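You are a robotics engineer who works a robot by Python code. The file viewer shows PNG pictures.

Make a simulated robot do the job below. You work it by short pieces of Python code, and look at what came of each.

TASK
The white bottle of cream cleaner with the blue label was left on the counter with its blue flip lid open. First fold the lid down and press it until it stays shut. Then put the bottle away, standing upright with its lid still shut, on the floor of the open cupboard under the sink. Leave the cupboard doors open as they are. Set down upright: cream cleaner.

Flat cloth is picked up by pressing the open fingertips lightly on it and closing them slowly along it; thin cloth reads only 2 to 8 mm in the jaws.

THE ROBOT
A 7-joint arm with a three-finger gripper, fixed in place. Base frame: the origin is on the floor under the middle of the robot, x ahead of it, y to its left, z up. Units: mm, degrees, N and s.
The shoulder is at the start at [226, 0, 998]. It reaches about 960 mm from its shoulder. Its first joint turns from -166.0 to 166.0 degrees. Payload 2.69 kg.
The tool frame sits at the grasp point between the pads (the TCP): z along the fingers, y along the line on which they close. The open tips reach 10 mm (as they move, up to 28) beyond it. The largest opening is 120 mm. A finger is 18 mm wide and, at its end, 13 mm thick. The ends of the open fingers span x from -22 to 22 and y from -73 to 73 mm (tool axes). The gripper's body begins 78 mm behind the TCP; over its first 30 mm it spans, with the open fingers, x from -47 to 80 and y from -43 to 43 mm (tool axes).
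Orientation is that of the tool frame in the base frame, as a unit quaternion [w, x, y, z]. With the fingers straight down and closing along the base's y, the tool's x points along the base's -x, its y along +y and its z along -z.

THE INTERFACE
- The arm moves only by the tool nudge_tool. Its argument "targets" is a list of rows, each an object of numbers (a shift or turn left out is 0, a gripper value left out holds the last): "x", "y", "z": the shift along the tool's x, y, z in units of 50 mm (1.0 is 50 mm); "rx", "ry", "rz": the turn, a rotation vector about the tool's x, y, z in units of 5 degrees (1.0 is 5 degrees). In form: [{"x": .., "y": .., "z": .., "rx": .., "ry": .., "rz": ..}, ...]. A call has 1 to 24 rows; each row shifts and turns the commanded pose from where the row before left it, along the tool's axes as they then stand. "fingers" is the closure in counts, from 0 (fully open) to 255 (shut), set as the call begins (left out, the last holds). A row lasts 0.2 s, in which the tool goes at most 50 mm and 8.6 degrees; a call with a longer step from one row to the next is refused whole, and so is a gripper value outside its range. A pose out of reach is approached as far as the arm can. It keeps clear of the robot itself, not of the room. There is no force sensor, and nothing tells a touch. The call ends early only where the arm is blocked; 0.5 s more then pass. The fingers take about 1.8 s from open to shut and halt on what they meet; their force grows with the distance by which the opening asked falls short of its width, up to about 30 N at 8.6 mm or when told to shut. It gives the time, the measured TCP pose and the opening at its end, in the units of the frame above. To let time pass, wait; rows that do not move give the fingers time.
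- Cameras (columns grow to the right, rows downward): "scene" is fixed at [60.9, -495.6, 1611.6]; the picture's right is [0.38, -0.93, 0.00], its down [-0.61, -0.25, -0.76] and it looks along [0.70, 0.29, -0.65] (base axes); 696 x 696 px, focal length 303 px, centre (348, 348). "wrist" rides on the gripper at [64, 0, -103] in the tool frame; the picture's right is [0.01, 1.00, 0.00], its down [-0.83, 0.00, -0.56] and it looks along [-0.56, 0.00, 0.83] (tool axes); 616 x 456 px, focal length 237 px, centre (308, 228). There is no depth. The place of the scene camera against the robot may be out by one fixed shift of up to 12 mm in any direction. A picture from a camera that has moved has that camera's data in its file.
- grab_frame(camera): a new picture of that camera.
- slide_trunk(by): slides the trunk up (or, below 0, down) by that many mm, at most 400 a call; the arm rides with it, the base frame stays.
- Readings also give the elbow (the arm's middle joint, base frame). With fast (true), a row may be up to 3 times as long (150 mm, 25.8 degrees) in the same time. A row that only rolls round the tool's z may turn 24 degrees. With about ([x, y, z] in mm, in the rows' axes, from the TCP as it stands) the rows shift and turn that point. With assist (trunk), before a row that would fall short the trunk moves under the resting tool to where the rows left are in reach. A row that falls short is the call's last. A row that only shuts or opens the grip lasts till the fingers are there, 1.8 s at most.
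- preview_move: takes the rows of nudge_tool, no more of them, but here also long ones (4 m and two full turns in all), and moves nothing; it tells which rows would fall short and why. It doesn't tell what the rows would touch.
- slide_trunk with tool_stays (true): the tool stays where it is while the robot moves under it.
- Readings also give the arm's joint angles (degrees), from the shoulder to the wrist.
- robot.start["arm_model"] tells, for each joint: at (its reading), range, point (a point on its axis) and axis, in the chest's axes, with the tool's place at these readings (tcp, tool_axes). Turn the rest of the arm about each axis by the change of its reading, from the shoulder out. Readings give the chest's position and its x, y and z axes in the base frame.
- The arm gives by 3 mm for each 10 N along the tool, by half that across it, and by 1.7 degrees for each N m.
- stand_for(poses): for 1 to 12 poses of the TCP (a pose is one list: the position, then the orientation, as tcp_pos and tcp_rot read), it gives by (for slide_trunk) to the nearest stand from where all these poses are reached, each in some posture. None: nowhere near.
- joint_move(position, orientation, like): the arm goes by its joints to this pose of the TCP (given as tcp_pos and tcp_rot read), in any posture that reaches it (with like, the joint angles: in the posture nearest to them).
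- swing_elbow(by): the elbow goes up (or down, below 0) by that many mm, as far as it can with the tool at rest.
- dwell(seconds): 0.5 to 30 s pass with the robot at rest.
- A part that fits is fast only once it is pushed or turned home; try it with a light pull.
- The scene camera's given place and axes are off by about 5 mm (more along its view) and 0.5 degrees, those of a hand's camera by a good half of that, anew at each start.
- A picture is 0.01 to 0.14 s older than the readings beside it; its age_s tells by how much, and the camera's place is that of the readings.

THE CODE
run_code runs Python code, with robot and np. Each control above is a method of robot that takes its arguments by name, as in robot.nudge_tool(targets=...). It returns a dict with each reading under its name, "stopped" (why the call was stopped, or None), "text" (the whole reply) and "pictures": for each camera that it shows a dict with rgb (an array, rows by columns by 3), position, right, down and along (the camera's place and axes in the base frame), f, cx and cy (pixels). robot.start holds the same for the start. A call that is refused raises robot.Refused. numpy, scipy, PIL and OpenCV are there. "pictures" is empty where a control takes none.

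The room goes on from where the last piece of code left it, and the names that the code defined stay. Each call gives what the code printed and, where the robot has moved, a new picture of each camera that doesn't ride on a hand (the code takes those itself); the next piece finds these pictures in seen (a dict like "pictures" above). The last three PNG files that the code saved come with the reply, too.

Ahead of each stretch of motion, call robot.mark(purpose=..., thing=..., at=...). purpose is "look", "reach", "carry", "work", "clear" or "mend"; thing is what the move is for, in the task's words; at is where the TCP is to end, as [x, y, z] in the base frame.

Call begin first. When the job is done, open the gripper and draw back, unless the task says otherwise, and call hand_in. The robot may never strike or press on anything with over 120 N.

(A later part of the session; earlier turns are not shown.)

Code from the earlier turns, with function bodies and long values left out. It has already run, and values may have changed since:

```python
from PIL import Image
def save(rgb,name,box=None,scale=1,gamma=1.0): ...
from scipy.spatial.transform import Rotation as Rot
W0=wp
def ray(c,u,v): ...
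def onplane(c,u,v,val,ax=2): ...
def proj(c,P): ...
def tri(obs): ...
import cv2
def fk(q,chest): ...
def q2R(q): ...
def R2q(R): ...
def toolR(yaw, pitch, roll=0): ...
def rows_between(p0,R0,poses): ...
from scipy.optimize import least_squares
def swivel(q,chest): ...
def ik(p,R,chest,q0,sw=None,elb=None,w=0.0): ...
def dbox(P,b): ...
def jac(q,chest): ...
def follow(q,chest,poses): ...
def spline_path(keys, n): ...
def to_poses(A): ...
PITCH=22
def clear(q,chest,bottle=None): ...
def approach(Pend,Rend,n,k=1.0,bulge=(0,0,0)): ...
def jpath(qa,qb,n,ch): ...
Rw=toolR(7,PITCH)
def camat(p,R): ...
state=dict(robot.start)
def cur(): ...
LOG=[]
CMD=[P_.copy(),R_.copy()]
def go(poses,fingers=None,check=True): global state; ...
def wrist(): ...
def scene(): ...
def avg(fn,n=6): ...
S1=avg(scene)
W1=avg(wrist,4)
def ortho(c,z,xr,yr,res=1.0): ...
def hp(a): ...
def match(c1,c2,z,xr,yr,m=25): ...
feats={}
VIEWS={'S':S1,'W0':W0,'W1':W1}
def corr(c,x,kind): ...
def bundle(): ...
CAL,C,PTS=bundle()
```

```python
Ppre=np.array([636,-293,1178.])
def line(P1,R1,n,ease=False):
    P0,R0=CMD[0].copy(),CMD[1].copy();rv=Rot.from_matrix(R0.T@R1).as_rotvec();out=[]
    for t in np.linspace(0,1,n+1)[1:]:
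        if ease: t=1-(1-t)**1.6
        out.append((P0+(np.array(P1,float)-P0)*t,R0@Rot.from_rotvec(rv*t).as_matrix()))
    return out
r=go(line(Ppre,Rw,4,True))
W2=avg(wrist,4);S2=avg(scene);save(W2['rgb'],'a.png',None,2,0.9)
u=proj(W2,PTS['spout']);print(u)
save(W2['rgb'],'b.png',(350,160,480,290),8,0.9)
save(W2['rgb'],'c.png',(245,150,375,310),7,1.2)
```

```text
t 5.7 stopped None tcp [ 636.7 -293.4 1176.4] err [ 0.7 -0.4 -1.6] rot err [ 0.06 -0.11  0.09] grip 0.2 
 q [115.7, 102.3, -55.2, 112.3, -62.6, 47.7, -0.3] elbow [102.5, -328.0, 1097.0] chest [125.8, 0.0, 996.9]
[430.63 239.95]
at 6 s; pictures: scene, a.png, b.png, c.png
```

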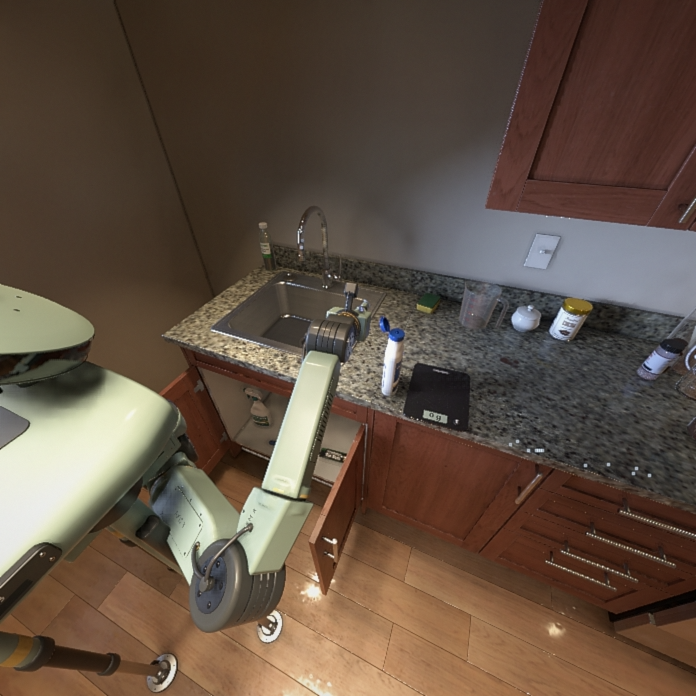

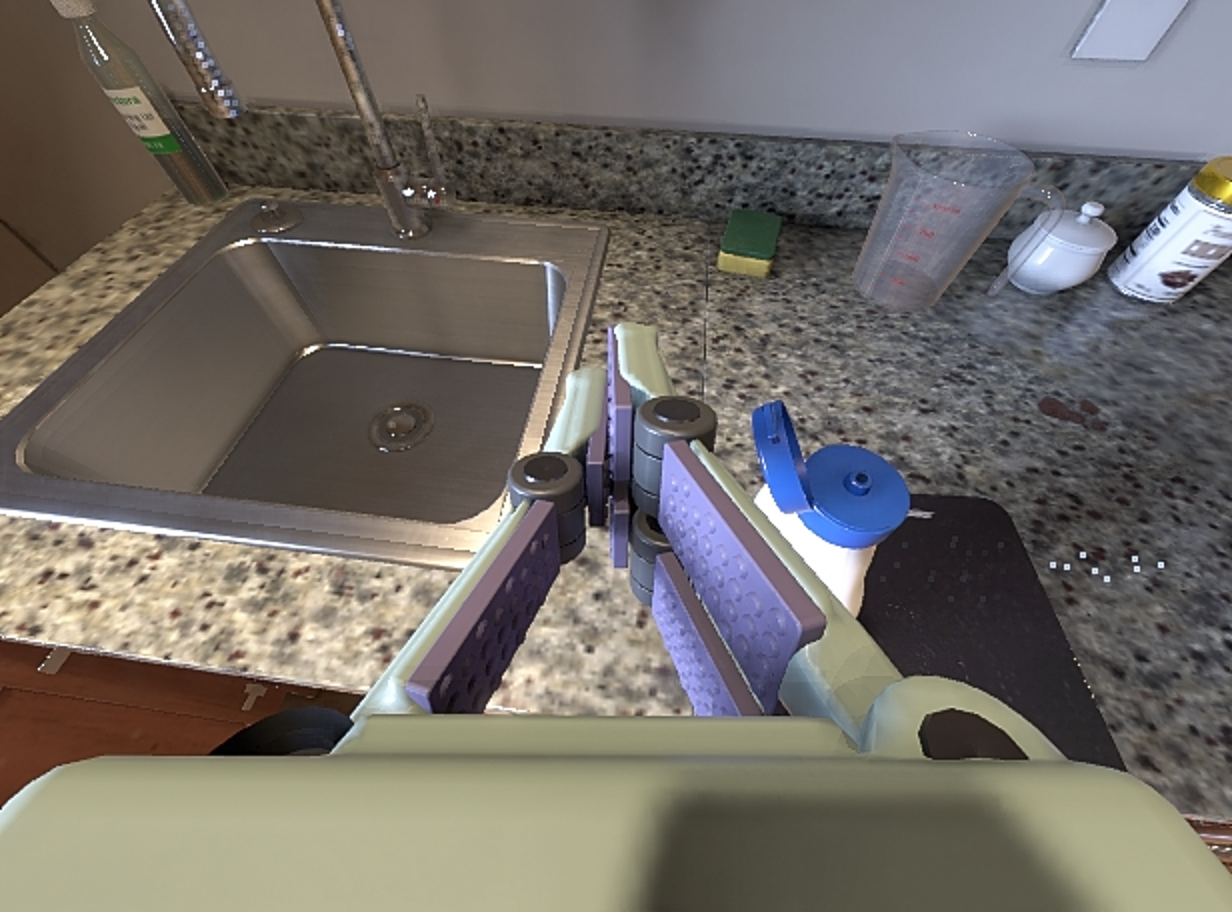

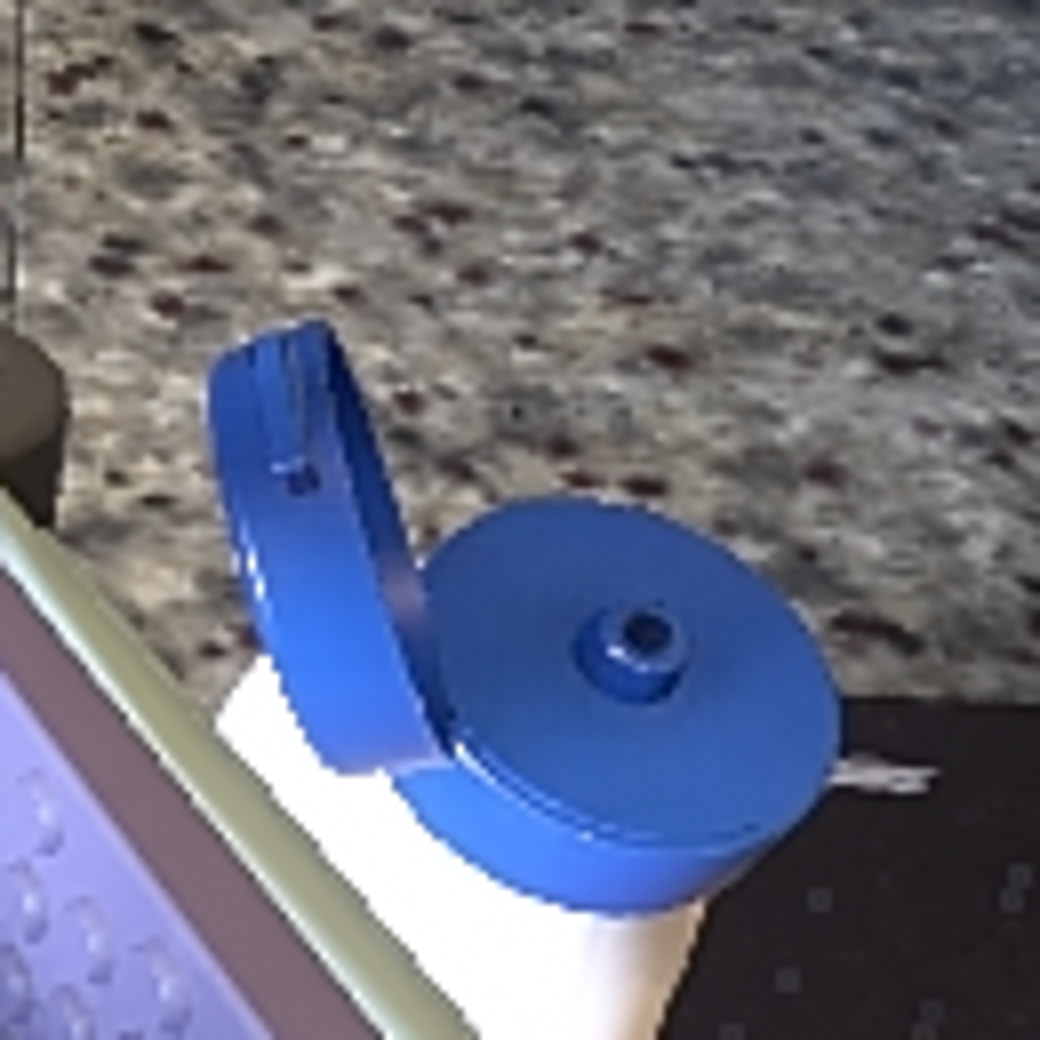

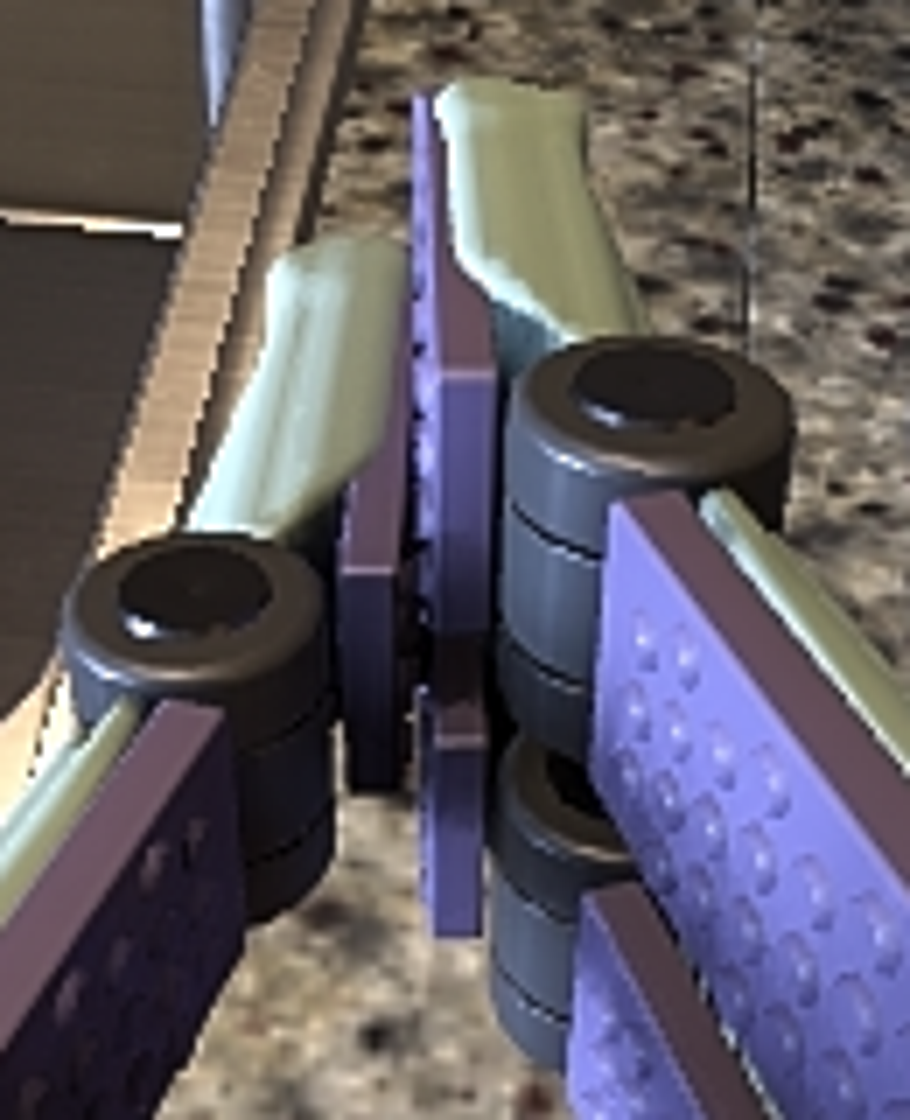

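```python
VIEWS['W2']=W2
feats['spout'].append(('W2',350+647/8,160+633/8))
feats['drain'].append(('W2',401/2,425/2))
for x,y in ((850,-400),(930,-440),(950,-330),(850,-500),(630,-60),(630,-130),(630,60),(900,-600)):
    m=match(W2,W1,917,(x-25,x+25),(y-25,y+25),10);print(x,y,m[0],m[3])
    if m[0]>0.75: feats['gb%d_%d'%(x,y)]=[('W2',*m[1]),('W1',*m[2])]
for x,y in ((630,-60),(630,-130),(630,60)):
    m=match(W2,W0,917,(x-25,x+25),(y-25,y+25),10);print(x,y,m[0],m[3])
    if m[0]>0.75: feats['gc%d_%d'%(x,y)]=[('W2',*m[1]),('W0',*m[2])]
CAL,C,PTS=bundle()
z1=lambda L:[(460+a/10,180+b/10) for a,b in L];z2=lambda L:[(350+a/8,160+b/8) for a,b in L]
obs={('W1','captop'):z1([(490,442),(600,490),(700,570),(770,660),(793,740),(730,848),(620,855),(520,825),(440,772)]),
('W1','capbot'):z1([(172,620),(200,710),(260,790),(350,870),(450,915),(520,927)]),
('W1','lidtop'):z1([(168,350),(178,220),(305,420),(295,560),(220,640),(185,520)]),
('W1','lidbot'):z1([(470,290),(479,400),(475,520),(455,630)]),
('W2','captop'):z2([(430,560),(490,510),(570,495),(670,518),(770,590),(830,670),(840,730),(760,838),(680,852),(590,840),(510,800)]),
('W2','capbot'):z2([(390,785),(450,850),(530,898),(620,916),(690,902)]),
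('W2','lidtop'):z2([(208,400),(218,490),(255,610),(290,705)]),
('W2','lidbot'):z2([(335,420),(355,520),(385,620),(420,710),(355,370),(385,450),(412,545)])}
th=np.linspace(0,2*np.pi,721)
def model(m,ang=None):
    cx,cy,zt,R,hc,az,a,tl,hr,hz=m
    if ang is not None:a=ang
    f=np.array([np.sin(np.radians(az)),-np.cos(np.radians(az)),0]);ax=np.array([np.cos(np.radians(az)),np.sin(np.radians(az)),0])
    c0=np.array([cx,cy,zt]);ring=c0+R*(np.cos(th)[:,None]*f+np.sin(th)[:,None]*ax)
    H=c0-f*hr+[0,0,hz];Rl=Rot.from_rotvec(-ax*np.radians(a))
    return dict(captop=ring,capbot=ring-[0,0,hc],lidbot=H+Rl.apply(ring-H),lidtop=H+Rl.apply(ring+[0,0,tl]-H),H=H,f=f,ax=ax)
def projN(c,P):
    q=P-np.array(c['position']);z=q@np.array(c['along']);return np.stack([c['cx']+c['f']*(q@np.array(c['right']))/z,c['cy']+c['f']*(q@np.array(c['down']))/z],-1)
def res(m):
    M=model(m);r=[]
    for (v,k),L in obs.items():
        U=projN(C[v],M[k])
        for p in L: r.append(np.linalg.norm(U-p,axis=1).min())
    r+=[(m[0]-PTS['spout'][0])*1.0,(m[1]-PTS['spout'][1])*1.0,(m[8]-m[3]-1)*0.3,m[9]*0.3]
    return np.array(r)
sol=least_squares(res,[665.5,-380.5,1123,20,13,7,115,10,21,0],diff_step=None,x_scale=1,loss='soft_l1');MM=sol.x;print('model',MM,np.abs(sol.fun).max(),np.sqrt((sol.fun**2).mean()))
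def overlay(c,M,box,sc,name,extra=None,gamma=0.9):
    im=np.array(Image.fromarray(c['rgb']).crop(box).resize(((box[2]-box[0])*sc,(box[3]-box[1])*sc),Image.BICUBIC))
    for k,col in (('captop',(255,0,0)),('capbot',(255,128,0)),('lidbot',(0,255,0)),('lidtop',(255,255,0))):
        if M is None: break
        for u in (projN(c,M[k][::12])-box[:2])*sc: cv2.circle(im,(int(u[0]),int(u[1])),2,col,-1)
    if extra is not None:
        for u in (projN(c,np.array(extra))-box[:2])*sc: cv2.circle(im,(int(u[0]),int(u[1])),3,(255,0,255),-1)
    save(im,name,None,1,gamma)
overlay(C['W1'],model(MM),(460,180,560,290),8,'a.png');overlay(C['W2'],model(MM),(350,160,480,290),7,'b.png')
# fingertips in the tool frame
ct=corr(camat(np.zeros(3),np.eye(3)),CAL,'W')
z3=lambda a,b:(245+a/7,150+b/7)
for nm,a,b,x in (('up pad tip',420,97,22),('up tip back',585,97,22),('up tip mid',490,82,22),('up pad near',467,372,22),('up pad near low',463,632,4),('low pad near up',460,738,-4),('low pad near low',457,936,-22),('thumb near up',367,570,9),('thumb near low',372,790,-9),('knuckle',655,385,23),('knuckle out',796,410,22),('thumb tip',340,238,9),('thumb tip back',272,262,9),('thumb knuckle',195,590,10)):
    print(nm,onplane(ct,*z3(a,b),x,0))
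```

```text
850 -400 0.61052114 [-0.92  0.44  0.  ]
930 -440 0.97571796 [-0.99  0.27  0.  ]
950 -330 0.9399187 [-1.25  0.32  0.  ]
850 -500 0.22909838 [-0.87  1.08  0.  ]
630 -60 0.985518 [-0.74 -0.13  0.  ]
630 -130 0.36668575 [-0.97  1.59  0.  ]
630 60 0.97285587 [-0.9  -0.19  0.  ]
900 -600 0.25499406 [2.32 0.61 0.  ]
630 -60 0.9837935 [-0.7   0.06  0.  ]
630 -130 0.6265558 [-1.02  0.55  0.  ]
630 60 0.95771563 [-0.73  0.51  0.  ]
cal [ 2.47  8.64  1.33 -0.3  -0.18 -0.02  1.65 -0.2  -0.87  0.06 -0.11 -0.11] sd [4.42 3.54 4.67 0.16 0.21 0.16 0.81 0.69 2.98 0.09 0.09 0.13] counter 915.2469837527973 2.6643580501552004
g-90 [626.7 -93.5 915.4] [1.8 0.3 2.7] [[0.1, 0.0], [0.1, 0.1]]
g-30 [626.6 -31.3 915.3] [1.8 0.4 2.7] [[0.0, 0.0], [0.0, 0.0]]
g30 [626.4  30.8 915.2] [1.8 0.6 2.7] [[-0.0, -0.0], [-0.0, -0.0]]
g90 [626.3  92.9 915.1] [1.9 0.8 2.7] [[-0.1, -0.0], [-0.1, -0.1]]
g150 [626.1 155.  915.1] [1.9 1.  2.7] [[-0.1, -0.1], [-0.1, -0.1]]
s850_-400 [ 861.3 -405.6  915.2] [2.8 1.4 2.7] [[0.0, -0.0], [-0.0, 0.0]]
s930_-440 [ 944.1 -446.8  915.2] [3.1 1.6 2.7] [[0.1, -0.0], [-0.1, 0.0]]
corner [592.4 450.2 915.2] [2.4 2.7 2.7] [[0.2, 0.2], [0.1, 0.0]]
brushend [718.1 227.6 159.5] [ 5.4  4.9 14.8] [[0.1, -0.0], [0.0, -0.1]]
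brushhead [736.6   1.7 192.9] [ 4.7  2.7 11.8] [[-0.0, 0.0], [-0.0, 0.0]]
bag1 [784.7 -54.2 179.9] [ 5.6  2.6 12.8] [[0.3, -0.3], [0.1, -0.3]]
bag2 [736.  -59.7 179.6] [ 4.6  2.5 11.6] [[-0.1, 0.1], [-0.0, 0.1]]
fj [588.1  33.4  -0. ] [2.7 3.1 1. ] [[-0.4, -0.0], [-0.3, 0.1]]
hingeT [611.9 411.6 636.9] [2.8 5.4 6.5] [[-0.2, 0.2], [-0.2, -0.0], [-0.1, -0.3]]
hingeB [613.4 416.2 242.3] [ 3.4  8.5 15.9] [[-0.1, -0.2], [-0.0, -0.2]]
drain [935.2  47.3 749.3] [3.9 1.9 4.6] [[-1.2, 0.1], [0.2, 1.5], [0.4, 0.3], [0.1, 0.4]]
sinkFL [688.5 313.7 912.1] [3.5 7.5 5.6] [[0.1, 0.2], [-0.0, -0.1]]
sinkBR [1164.5 -218.1  925.8] [15.4  2.2  8.7] [[-0.0, -0.2], [0.0, 0.1]]
plug [1148.7  247.4  932.3] [36.2 27.4 19.8] [[0.5, -0.4], [-0.2, 0.2]]
sp1 [1094.1 -423.   920.5] [8.5 2.6 5.6] [[0.0, -0.1], [-0.0, 0.0]]
sp2 [1107.7 -362.4  943.6] [9.6 2.1 5.9] [[-0.0, 0.4], [0.0, -0.2]]
spout [ 668.  -383.  1126.2] [2.1 1.2 2.8] [[0.2, -0.2], [0.1, 0.3], [-0.2, -0.2]]
gb930_-440 [ 933.4 -441.5  915.2] [2.5 1.1 2.7] [[0.0, 0.0], [-0.0, -0.0]]
gb950_-330 [ 953.2 -330.6  915.2] [2.5 0.9 2.7] [[-0.0, 0.1], [0.0, -0.1]]
gb630_-60 [630.  -59.5 915.3] [1.8 0.5 2.7] [[0.1, 0.0], [-0.1, -0.0]]
gb630_60 [629.6  61.5 915.2] [1.8 0.8 2.7] [[0.0, 0.1], [-0.0, -0.1]]
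gc630_-60 [629.9 -59.6 915.4] [1.8 0.4 2.7] [[0.1, 0.1], [0.1, 0.0]]
gc630_60 [629.7  61.7 915.2] [1.8 0.7 2.7] [[-0.0, 0.0], [-0.0, 0.0]]
model [ 667.89 -382.96 1120.47   19.88   12.98    4.83  119.73    9.5    20.35
    2.06] 0.617910184509387 0.274656992514179
up pad tip [22.   -1.12 27.75]
up tip back [22.   12.29 27.98]
up tip mid [22.    4.65 31.63]
up pad near [ 22.     2.21 -19.87]
up pad near low [  4.     2.19 -20.59]
low pad near up [ -4.     2.09 -21.4 ]
low pad near low [-22.     2.08 -21.79]
thumb near up [  9.    -3.73 -21.03]
thumb near low [ -9.    -3.76 -20.92]
knuckle [ 23.    12.54 -23.18]
knuckle out [ 22.    20.29 -24.12]
thumb tip [ 9.   -8.08 29.43]
thumb tip back [  9.   -13.5   24.34]
thumb knuckle [ 10.   -13.68 -24.65]
at 6 s; pictures: a.png, b.png
```

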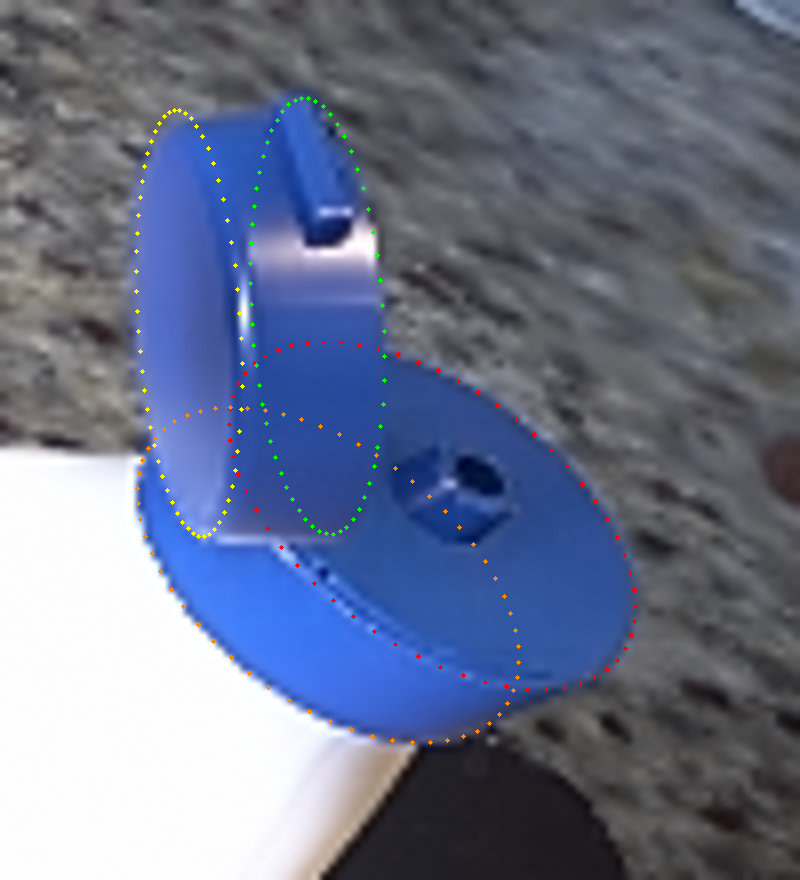

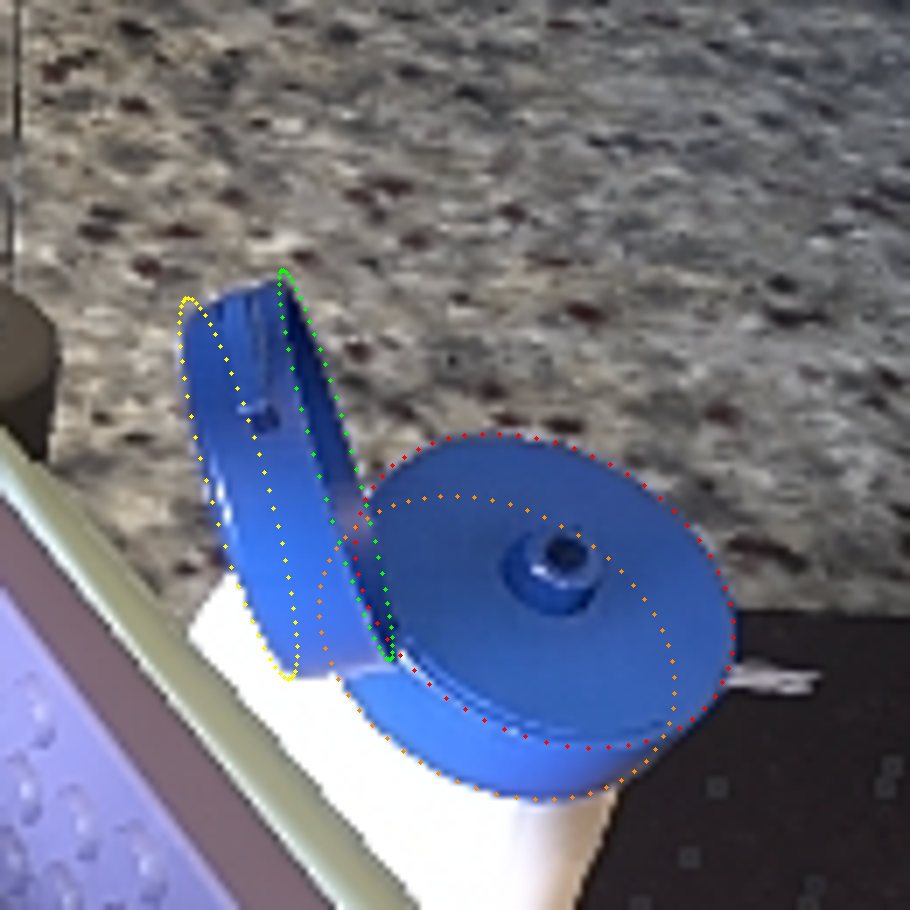

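```python
M=model(MM);H,fv,axv=M['H'],M['f'],M['ax'];print(H,fv)
K=np.array([-22,12.5,28.])
def tcp_for(ff,zz,aa=3.0): return H+fv*ff+np.array([0,0,zz])+axv*aa-Rw@K
def arc(a,s=31,n=9):
    a=np.radians(a);return s*np.cos(a)-n*np.sin(a),s*np.sin(a)+n*np.cos(a)
Kn=CMD[0]+Rw@K-H;print('K now',Kn@fv,Kn[2],Kn@axv)
path=[(-44,23.5),(-32,23),(-26,23.5),(-21,25.5),(-16,28),(-11,30),arc(85)]
ps=[(tcp_for(*p),Rw) for p in path]
for p in ps: print(p[0])
robot.mark(purpose='work',thing='blue flip lid of the cream cleaner',at=[float(v) for v in tcp_for(29,7)])
r=go(ps)
W3=avg(wrist,3);S3=avg(scene,4)
overlay(corr(W3,CAL,'W'),model(MM,85),(280,150,440,310),6,'a.png')
save(np.hstack([S2['rgb'][300:410,360:430],S3['rgb'][300:410,360:430]]),'b.png',None,8,0.9)
```

```text
[ 666.17 -362.69 1122.53] [ 0.08 -1.    0.  ]
K now -60.16056891886669 24.58133437915899 -6.015472642457507
[ 646.34 -308.34 1176.92]
[ 647.36 -320.3  1176.42]
[ 647.86 -326.28 1176.92]
[ 648.28 -331.26 1178.92]
[ 648.7  -336.24 1181.42]
[ 649.12 -341.23 1183.42]
[ 649.52 -345.95 1185.09]
t 7.5 stopped None tcp [ 652.  -344.9 1186.7] err [2.48 1.05 1.61] rot err [ 0.07 -0.27  0.09] grip 0.2 
 q [111.0, 100.9, -56.2, 101.9, -61.1, 52.1, -8.3] elbow [128.4, -338.5, 1086.3] chest [125.7, 0.0, 996.9]
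at 8 s; pictures: scene, a.png, b.png
```

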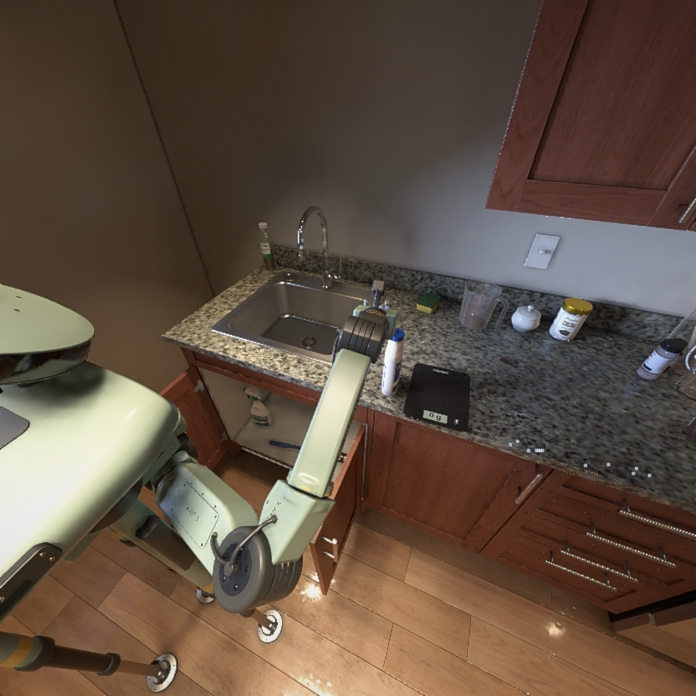

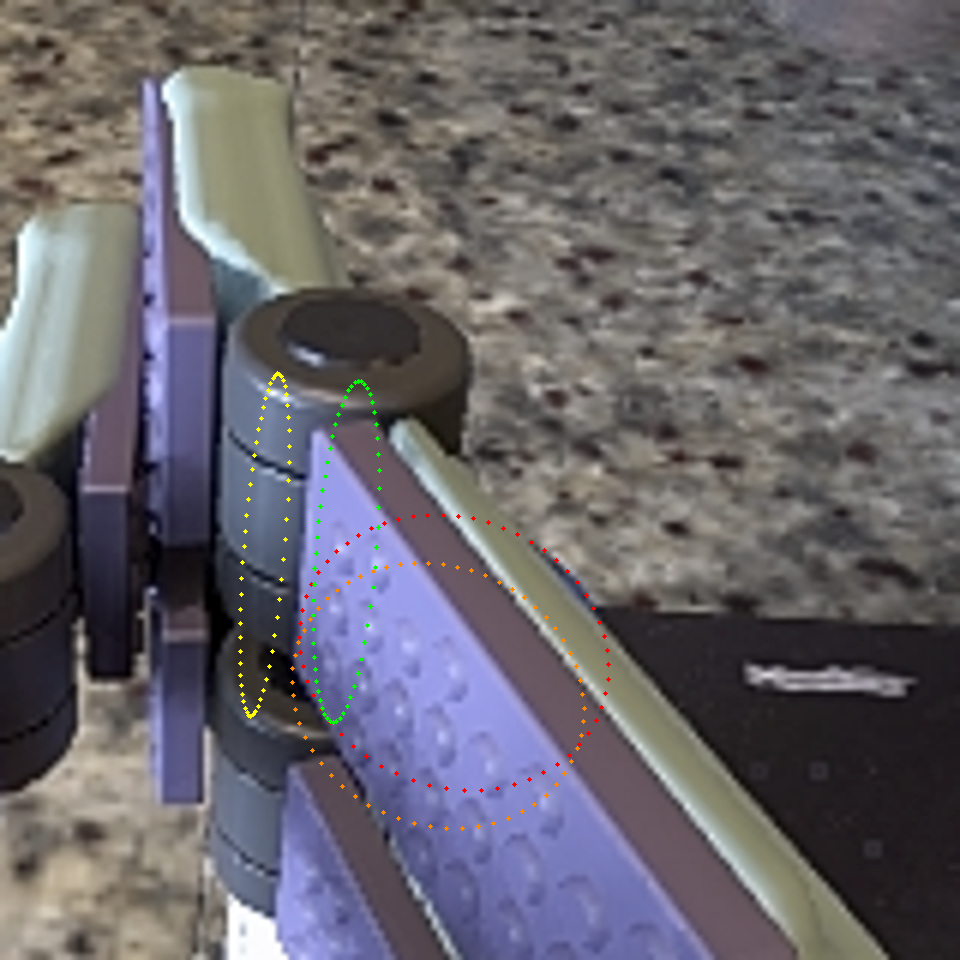

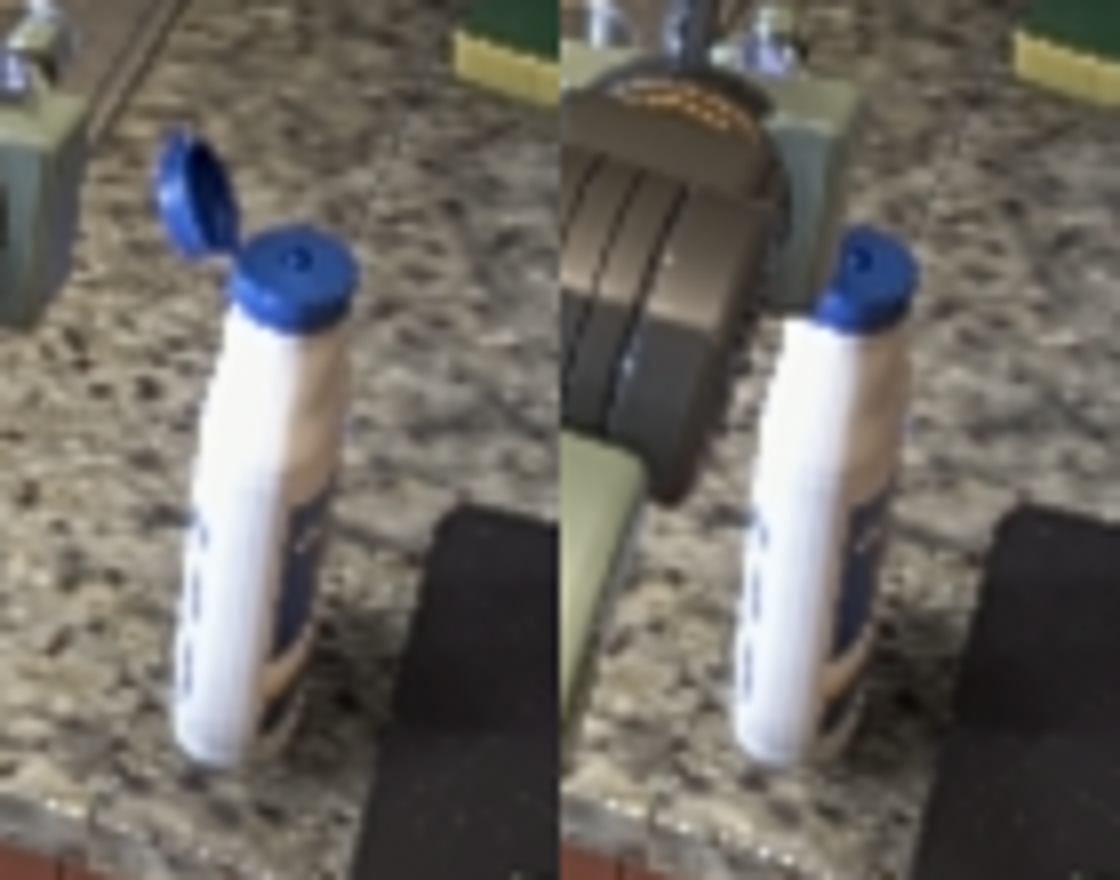

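```python
C['W3']=corr(W3,CAL,'W')
for x,y in ((930,-440),(950,-330),(900,-520),(630,-60),(630,60),(630,-190),(800,-700),(650,-720)):
    m=match(C['W3'],C['W2'],915.2,(x-25,x+25),(y-25,y+25),10);print(x,y,m[0],m[3])
print(fk(np.array(state['joint angles']),np.array(state['chest position']))[0],cur()[0])
for L in LOG: print(fk(L[2],L[3])[0]-L[1][-1][0])
print(state['text'])
```

```text
930 -440 0.9731167 [ 0.89 -1.54  0.  ]
950 -330 0.32844266 [-7.41  6.29  0.  ]
900 -520 0.9726488 [ 0.84 -1.6   0.  ]
630 -60 0.9786292 [ 0.65 -1.43  0.  ]
630 60 0.95648575 [ 0.66 -2.15  0.  ]
630 -190 0.25323954 [ 3.84 -4.81  0.  ]
800 -700 0.9722813 [ 0.54 -2.24  0.  ]
650 -720 0.38926217 [-0.22 -2.05  0.  ]
[ 650.95 -345.41 1185.46] [ 652.  -344.9 1186.7]
[-1.07  1.13 -0.13]
[ 0.67  0.37 -1.44]
[1.42 0.53 0.37]
time: 7.5
tcp_pos: [652.0, -344.9, 1186.7]
tcp_rot: [-0.035, 0.826, 0.051, 0.56]
grip_width: 0.2
joint angles: [111.0, 100.9, -56.2, 101.9, -61.1, 52.1, -8.3]
elbow: [128.4, -338.5, 1086.3]
joints allow a turn about the tool's z of: [60.0, -170.0]
trunk travel left (down, up): [-575.0, 38.0]
chest position: [125.7, 0.0, 996.9]
chest axes: [[1.0, 0.0, 0.0], [0.0, 1.0, 0.0], [0.0, 0.0, 1.0]]
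at 8 s; pictures: none, as the robot has not moved
```

```python
path=[arc(72),arc(59),arc(46),arc(33),arc(21,30.5),(28.5,13.5),(29,10),(29,7.5),(29,5.5)]
ps=[(tcp_for(*p,aa=1.5),Rw) for p in path]
for p in ps: print(p[0])
r=go(ps)
def campose(c,ref=None,patches=((930,-440),(900,-520),(800,-700),(950,-330),(630,-60),(650,-720),(850,-600),(1000,-470),(630,20),(760,-680))):
    # true shift of the hand against its reading, from the granite's pattern (reference: second hand picture)
    ref=ref or C['W2'];cc=corr(c,CAL,'W');ob=[]
    for x,y in patches:
        try: m=match(ref,cc,915.2,(x-25,x+25),(y-25,y+25),14)
        except Exception as e: continue
        if m[0]>0.85: ob.append((np.array([x,y,915.2]),m[2]))
    def f(d):
        k=dict(cc);Rr=Rot.from_rotvec(np.radians(d[3:])).as_matrix();tc=cur()[0]
        k['position']=tc+Rr@(cc['position']-tc)+d[:3]
        for n in('right','down','along'):k[n]=Rr@cc[n]
        return np.r_[np.concatenate([proj(k,P)-u for P,u in ob])/0.1,d[:3]/3,d[3:]/0.3]
    d=least_squares(f,np.zeros(6)).x
    return len(ob),d
W4=avg(wrist,3);S4=avg(scene,4)
n,d=campose(W4);print(n,d,'true tcp - cmd',cur()[0]+d[:3]-CMD[0])
save(W4['rgb'],'a.png',(230,150,400,370),5,1.0)
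save(np.hstack([S2['rgb'][300:410,360:430],S4['rgb'][300:410,360:430]]),'b.png',None,8,0.9)
```

```text
[ 648.64 -353.33 1185.68]
[ 649.25 -360.54 1184.63]
[ 649.82 -367.32 1181.97]
[ 650.33 -373.34 1177.85]
[ 650.68 -377.47 1172.75]
[ 650.96 -380.71 1166.92]
[ 651.   -381.21 1163.42]
[ 651.   -381.21 1160.92]
[ 651.   -381.21 1158.92]
t 9.6 stopped None tcp [ 650.9 -380.2 1158.5] err [-0.1   1.01 -0.42] rot err [ 0.05 -0.36 -0.07] grip 0.2 
 q [110.2, 97.0, -58.2, 99.1, -61.8, 53.0, -13.7] elbow [130.5, -345.4, 1060.3] chest [125.7, 0.0, 996.9]
7 [-1.48 -0.57  1.07 -0.12 -0.13 -0.12] true tcp - cmd [-1.58  0.44  0.65]
at 10 s; pictures: scene, a.png, b.png
```

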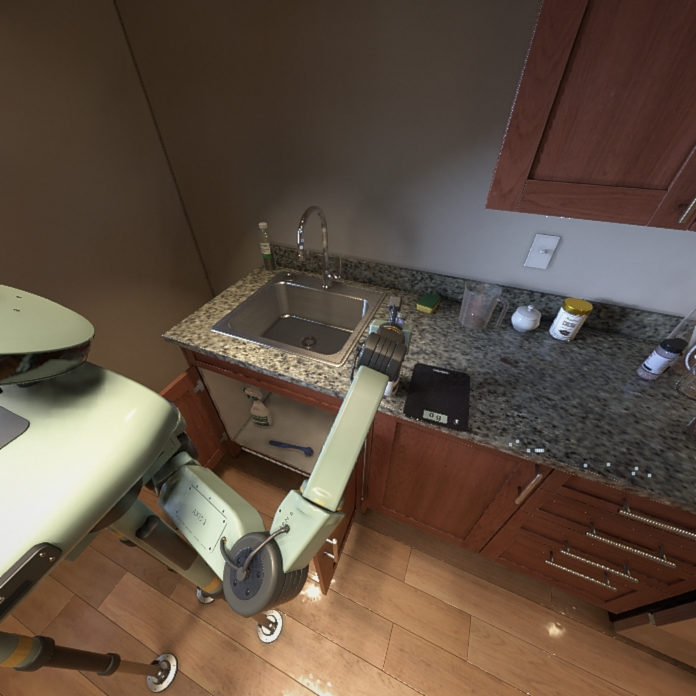

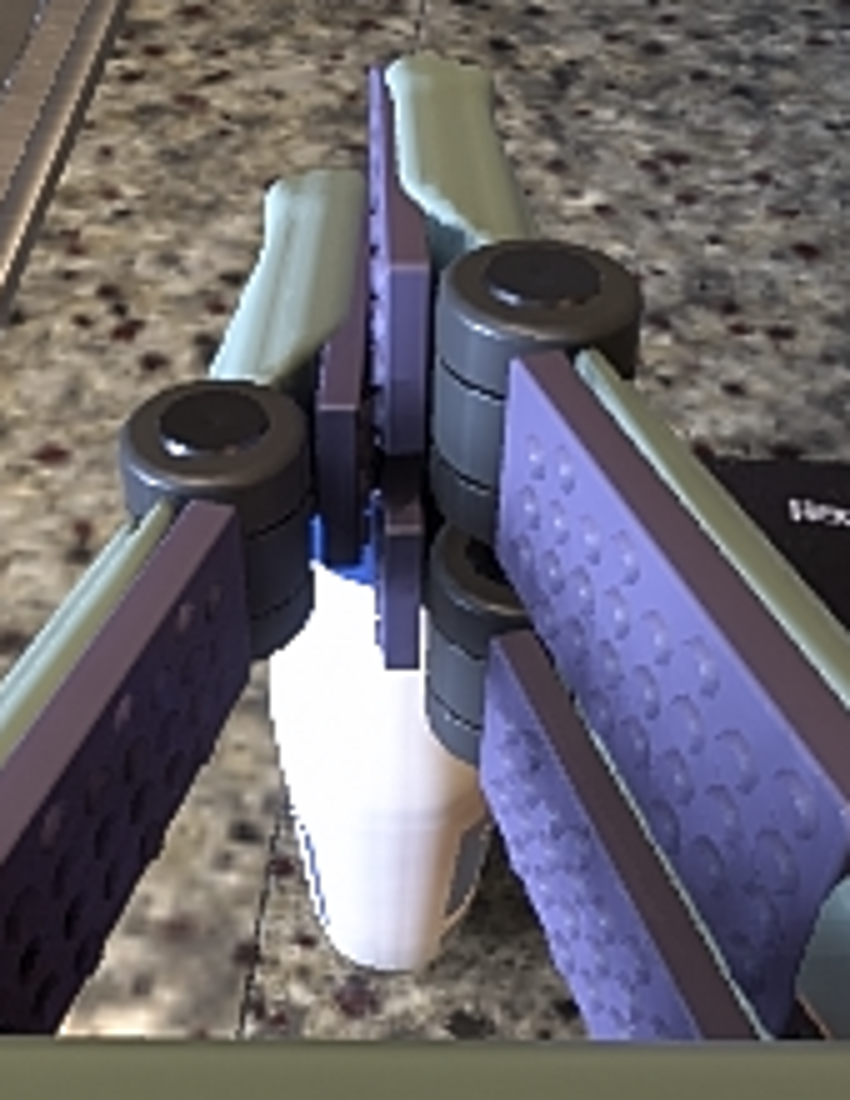

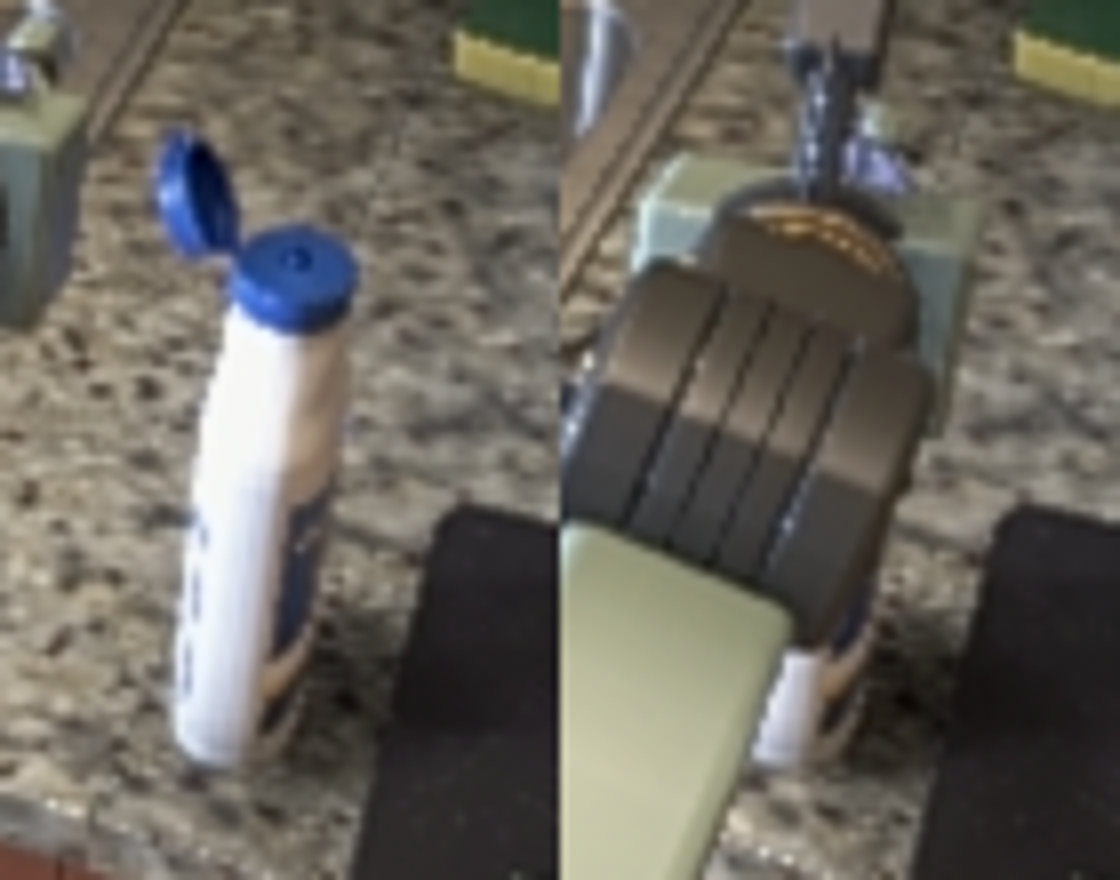

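```python
ps=[(tcp_for(29,z,aa=1.5),Rw) for z in (3.75,2.0)]
r=go(ps)
W5=avg(wrist,3);S5=avg(scene,4)
n,d=campose(W5);print(n,d,'true tcp - cmd',cur()[0]+d[:3]-CMD[0],'fk',fk(np.array(state['joint angles']),np.array(state['chest position']))[0]-CMD[0])
save(np.hstack([W4['rgb'][220:360,270:345],W5['rgb'][220:360,270:345]]),'a.png',None,7,1.2)
```

```text
t 10.2 stopped None tcp [ 650.8 -380.1 1158.3] err [-0.2   1.11  2.88] rot err [-0.01 -0.53  0.03] grip 0.2 
 q [110.3, 96.8, -58.2, 99.3, -61.9, 52.7, -13.7] elbow [131.3, -345.8, 1059.3] chest [125.4, 0.1, 997.1]
7 [-0.56 -1.3   0.77  0.05 -0.04  0.03] true tcp - cmd [-0.76 -0.19  3.65] fk [0.27 0.96 2.72]
at 10 s; pictures: scene, a.png
```

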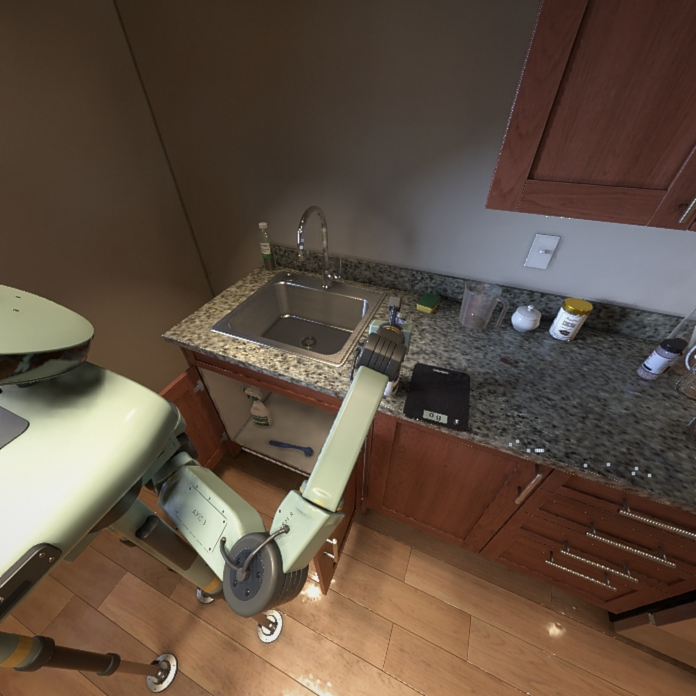

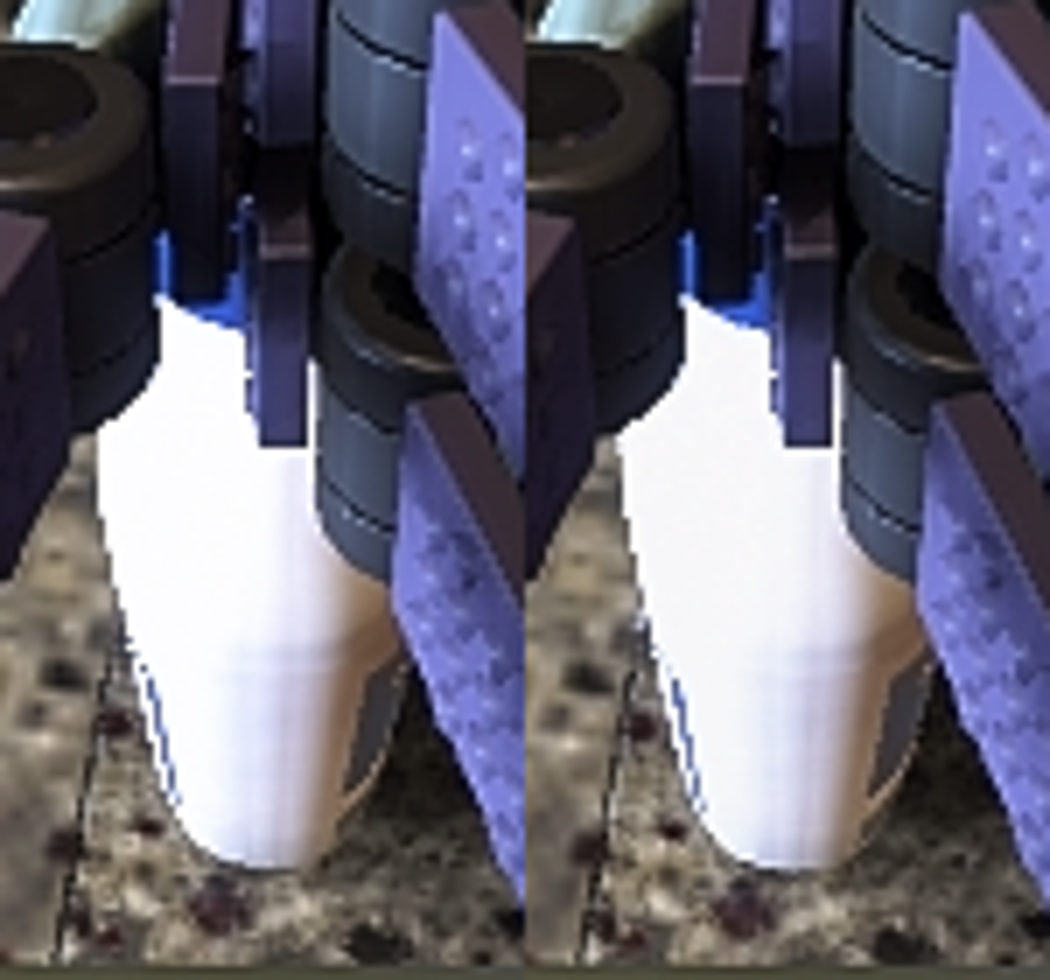

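```python
ps=[(tcp_for(29,z,aa=1.5),Rw) for z in (0.5,-1.0)]
r=go(ps)
W6=avg(wrist,3)
n,d=campose(W6);print(n,d,'true tcp',cur()[0]+d[:3],'true tcp - cmd',cur()[0]+d[:3]-CMD[0],'fk',fk(np.array(state['joint angles']),np.array(state['chest position']))[0]-CMD[0])
save(np.hstack([W5['rgb'][220:360,270:345],W6['rgb'][220:360,270:345]]),'a.png',None,7,1.2)
```

```text
t 11.0 stopped None tcp [ 650.6 -380.7 1157.9] err [-0.4   0.51  5.48] rot err [-0.07 -1.1  -0.03] grip 0.2 
 q [110.5, 96.4, -58.3, 99.8, -62.2, 52.1, -13.7] elbow [127.6, -342.2, 1054.4] chest [125.4, 1.3, 997.4]
7 [ 0.18 -1.12 -0.01  0.03 -0.15  0.02] true tcp [ 650.78 -381.82 1157.89] true tcp - cmd [-0.21 -0.61  5.47] fk [0.22 2.27 4.56]
at 11 s; pictures: scene, a.png
```

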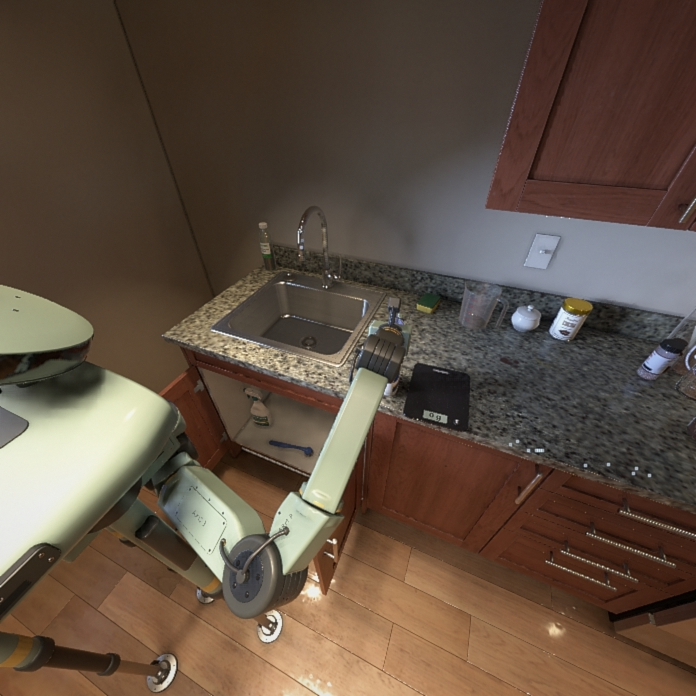

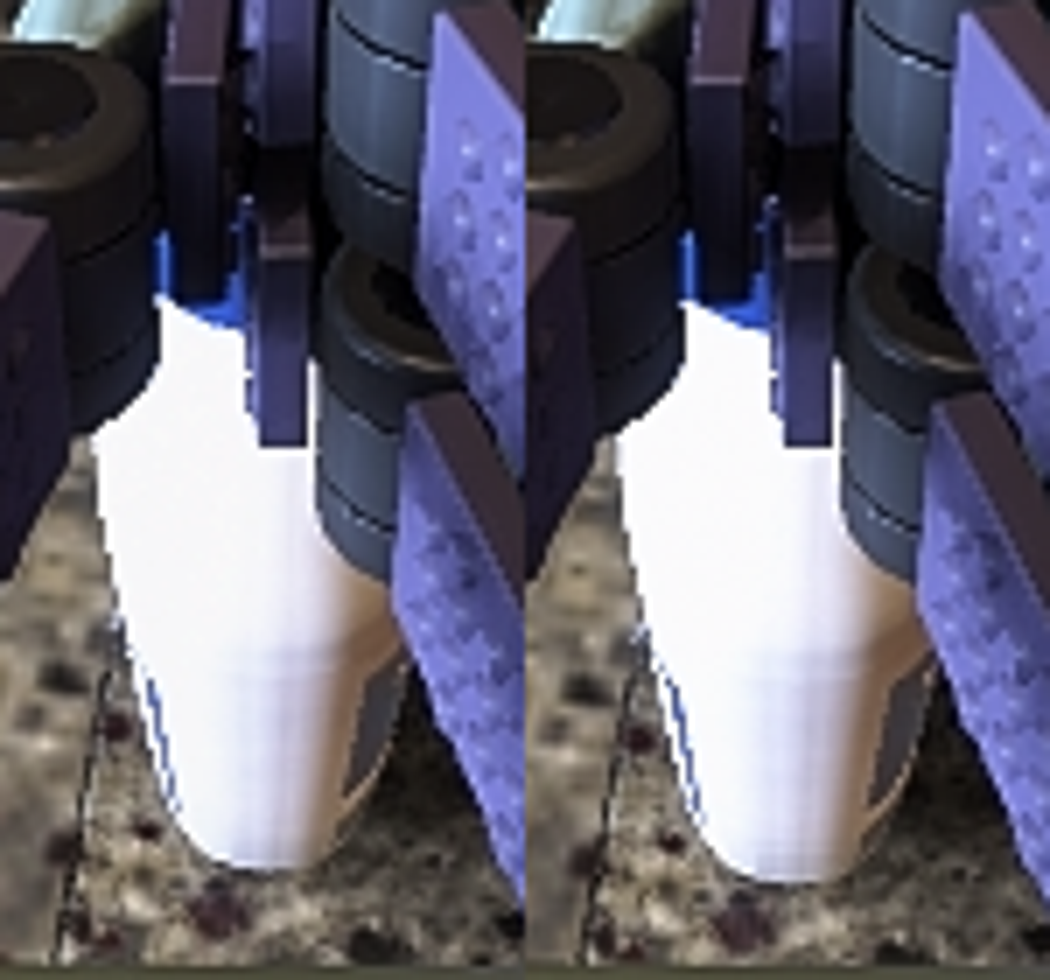

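```python
AXB=np.array([MM[0],MM[1],0.]);hd=np.array([np.cos(np.radians(6)),np.sin(np.radians(6)),0])
Rg=toolR(6,PITCH)
def front(back,z): return AXB-hd*back+[0,0,z]
P0=CMD[0].copy()
ps=[(P0+[0,0,7],Rw),(P0+[-1,0,16],Rw),(front(32,1172),Rw),(front(54,1167),Rg),(front(68,1148),Rg),(front(73,1122),Rg),(front(74,1098),Rg)]
robot.mark(purpose='reach',thing='cream cleaner',at=[float(v) for v in front(0,1045)])
r=go(ps)
W7=avg(wrist,4);C['W7']=corr(W7,CAL,'W');S7=avg(scene,4)
save(W7['rgb'],'a.png',None,2,1.0)
u=proj(C['W7'],[MM[0],MM[1],1121]);b=(int(u[0])-55,int(u[1])-45,int(u[0])+55,int(u[1])+55)
save(W7['rgb'],'b.png',b,10,0.9)
overlay(C['W7'],model(MM,0),b,8,'c.png')
```

```text
t 12.8 stopped None tcp [ 594.5 -388.2 1097.9] err [ 0.21  2.5  -0.1 ] rot err [ 0.01 -0.21 -0.05] grip 0.2 
 q [119.5, 86.9, -59.7, 109.3, -65.0, 53.2, -16.3] elbow [73.7, -327.4, 1000.7] chest [126.0, 1.2, 1005.4]
at 13 s; pictures: scene, a.png, b.png, c.png
```

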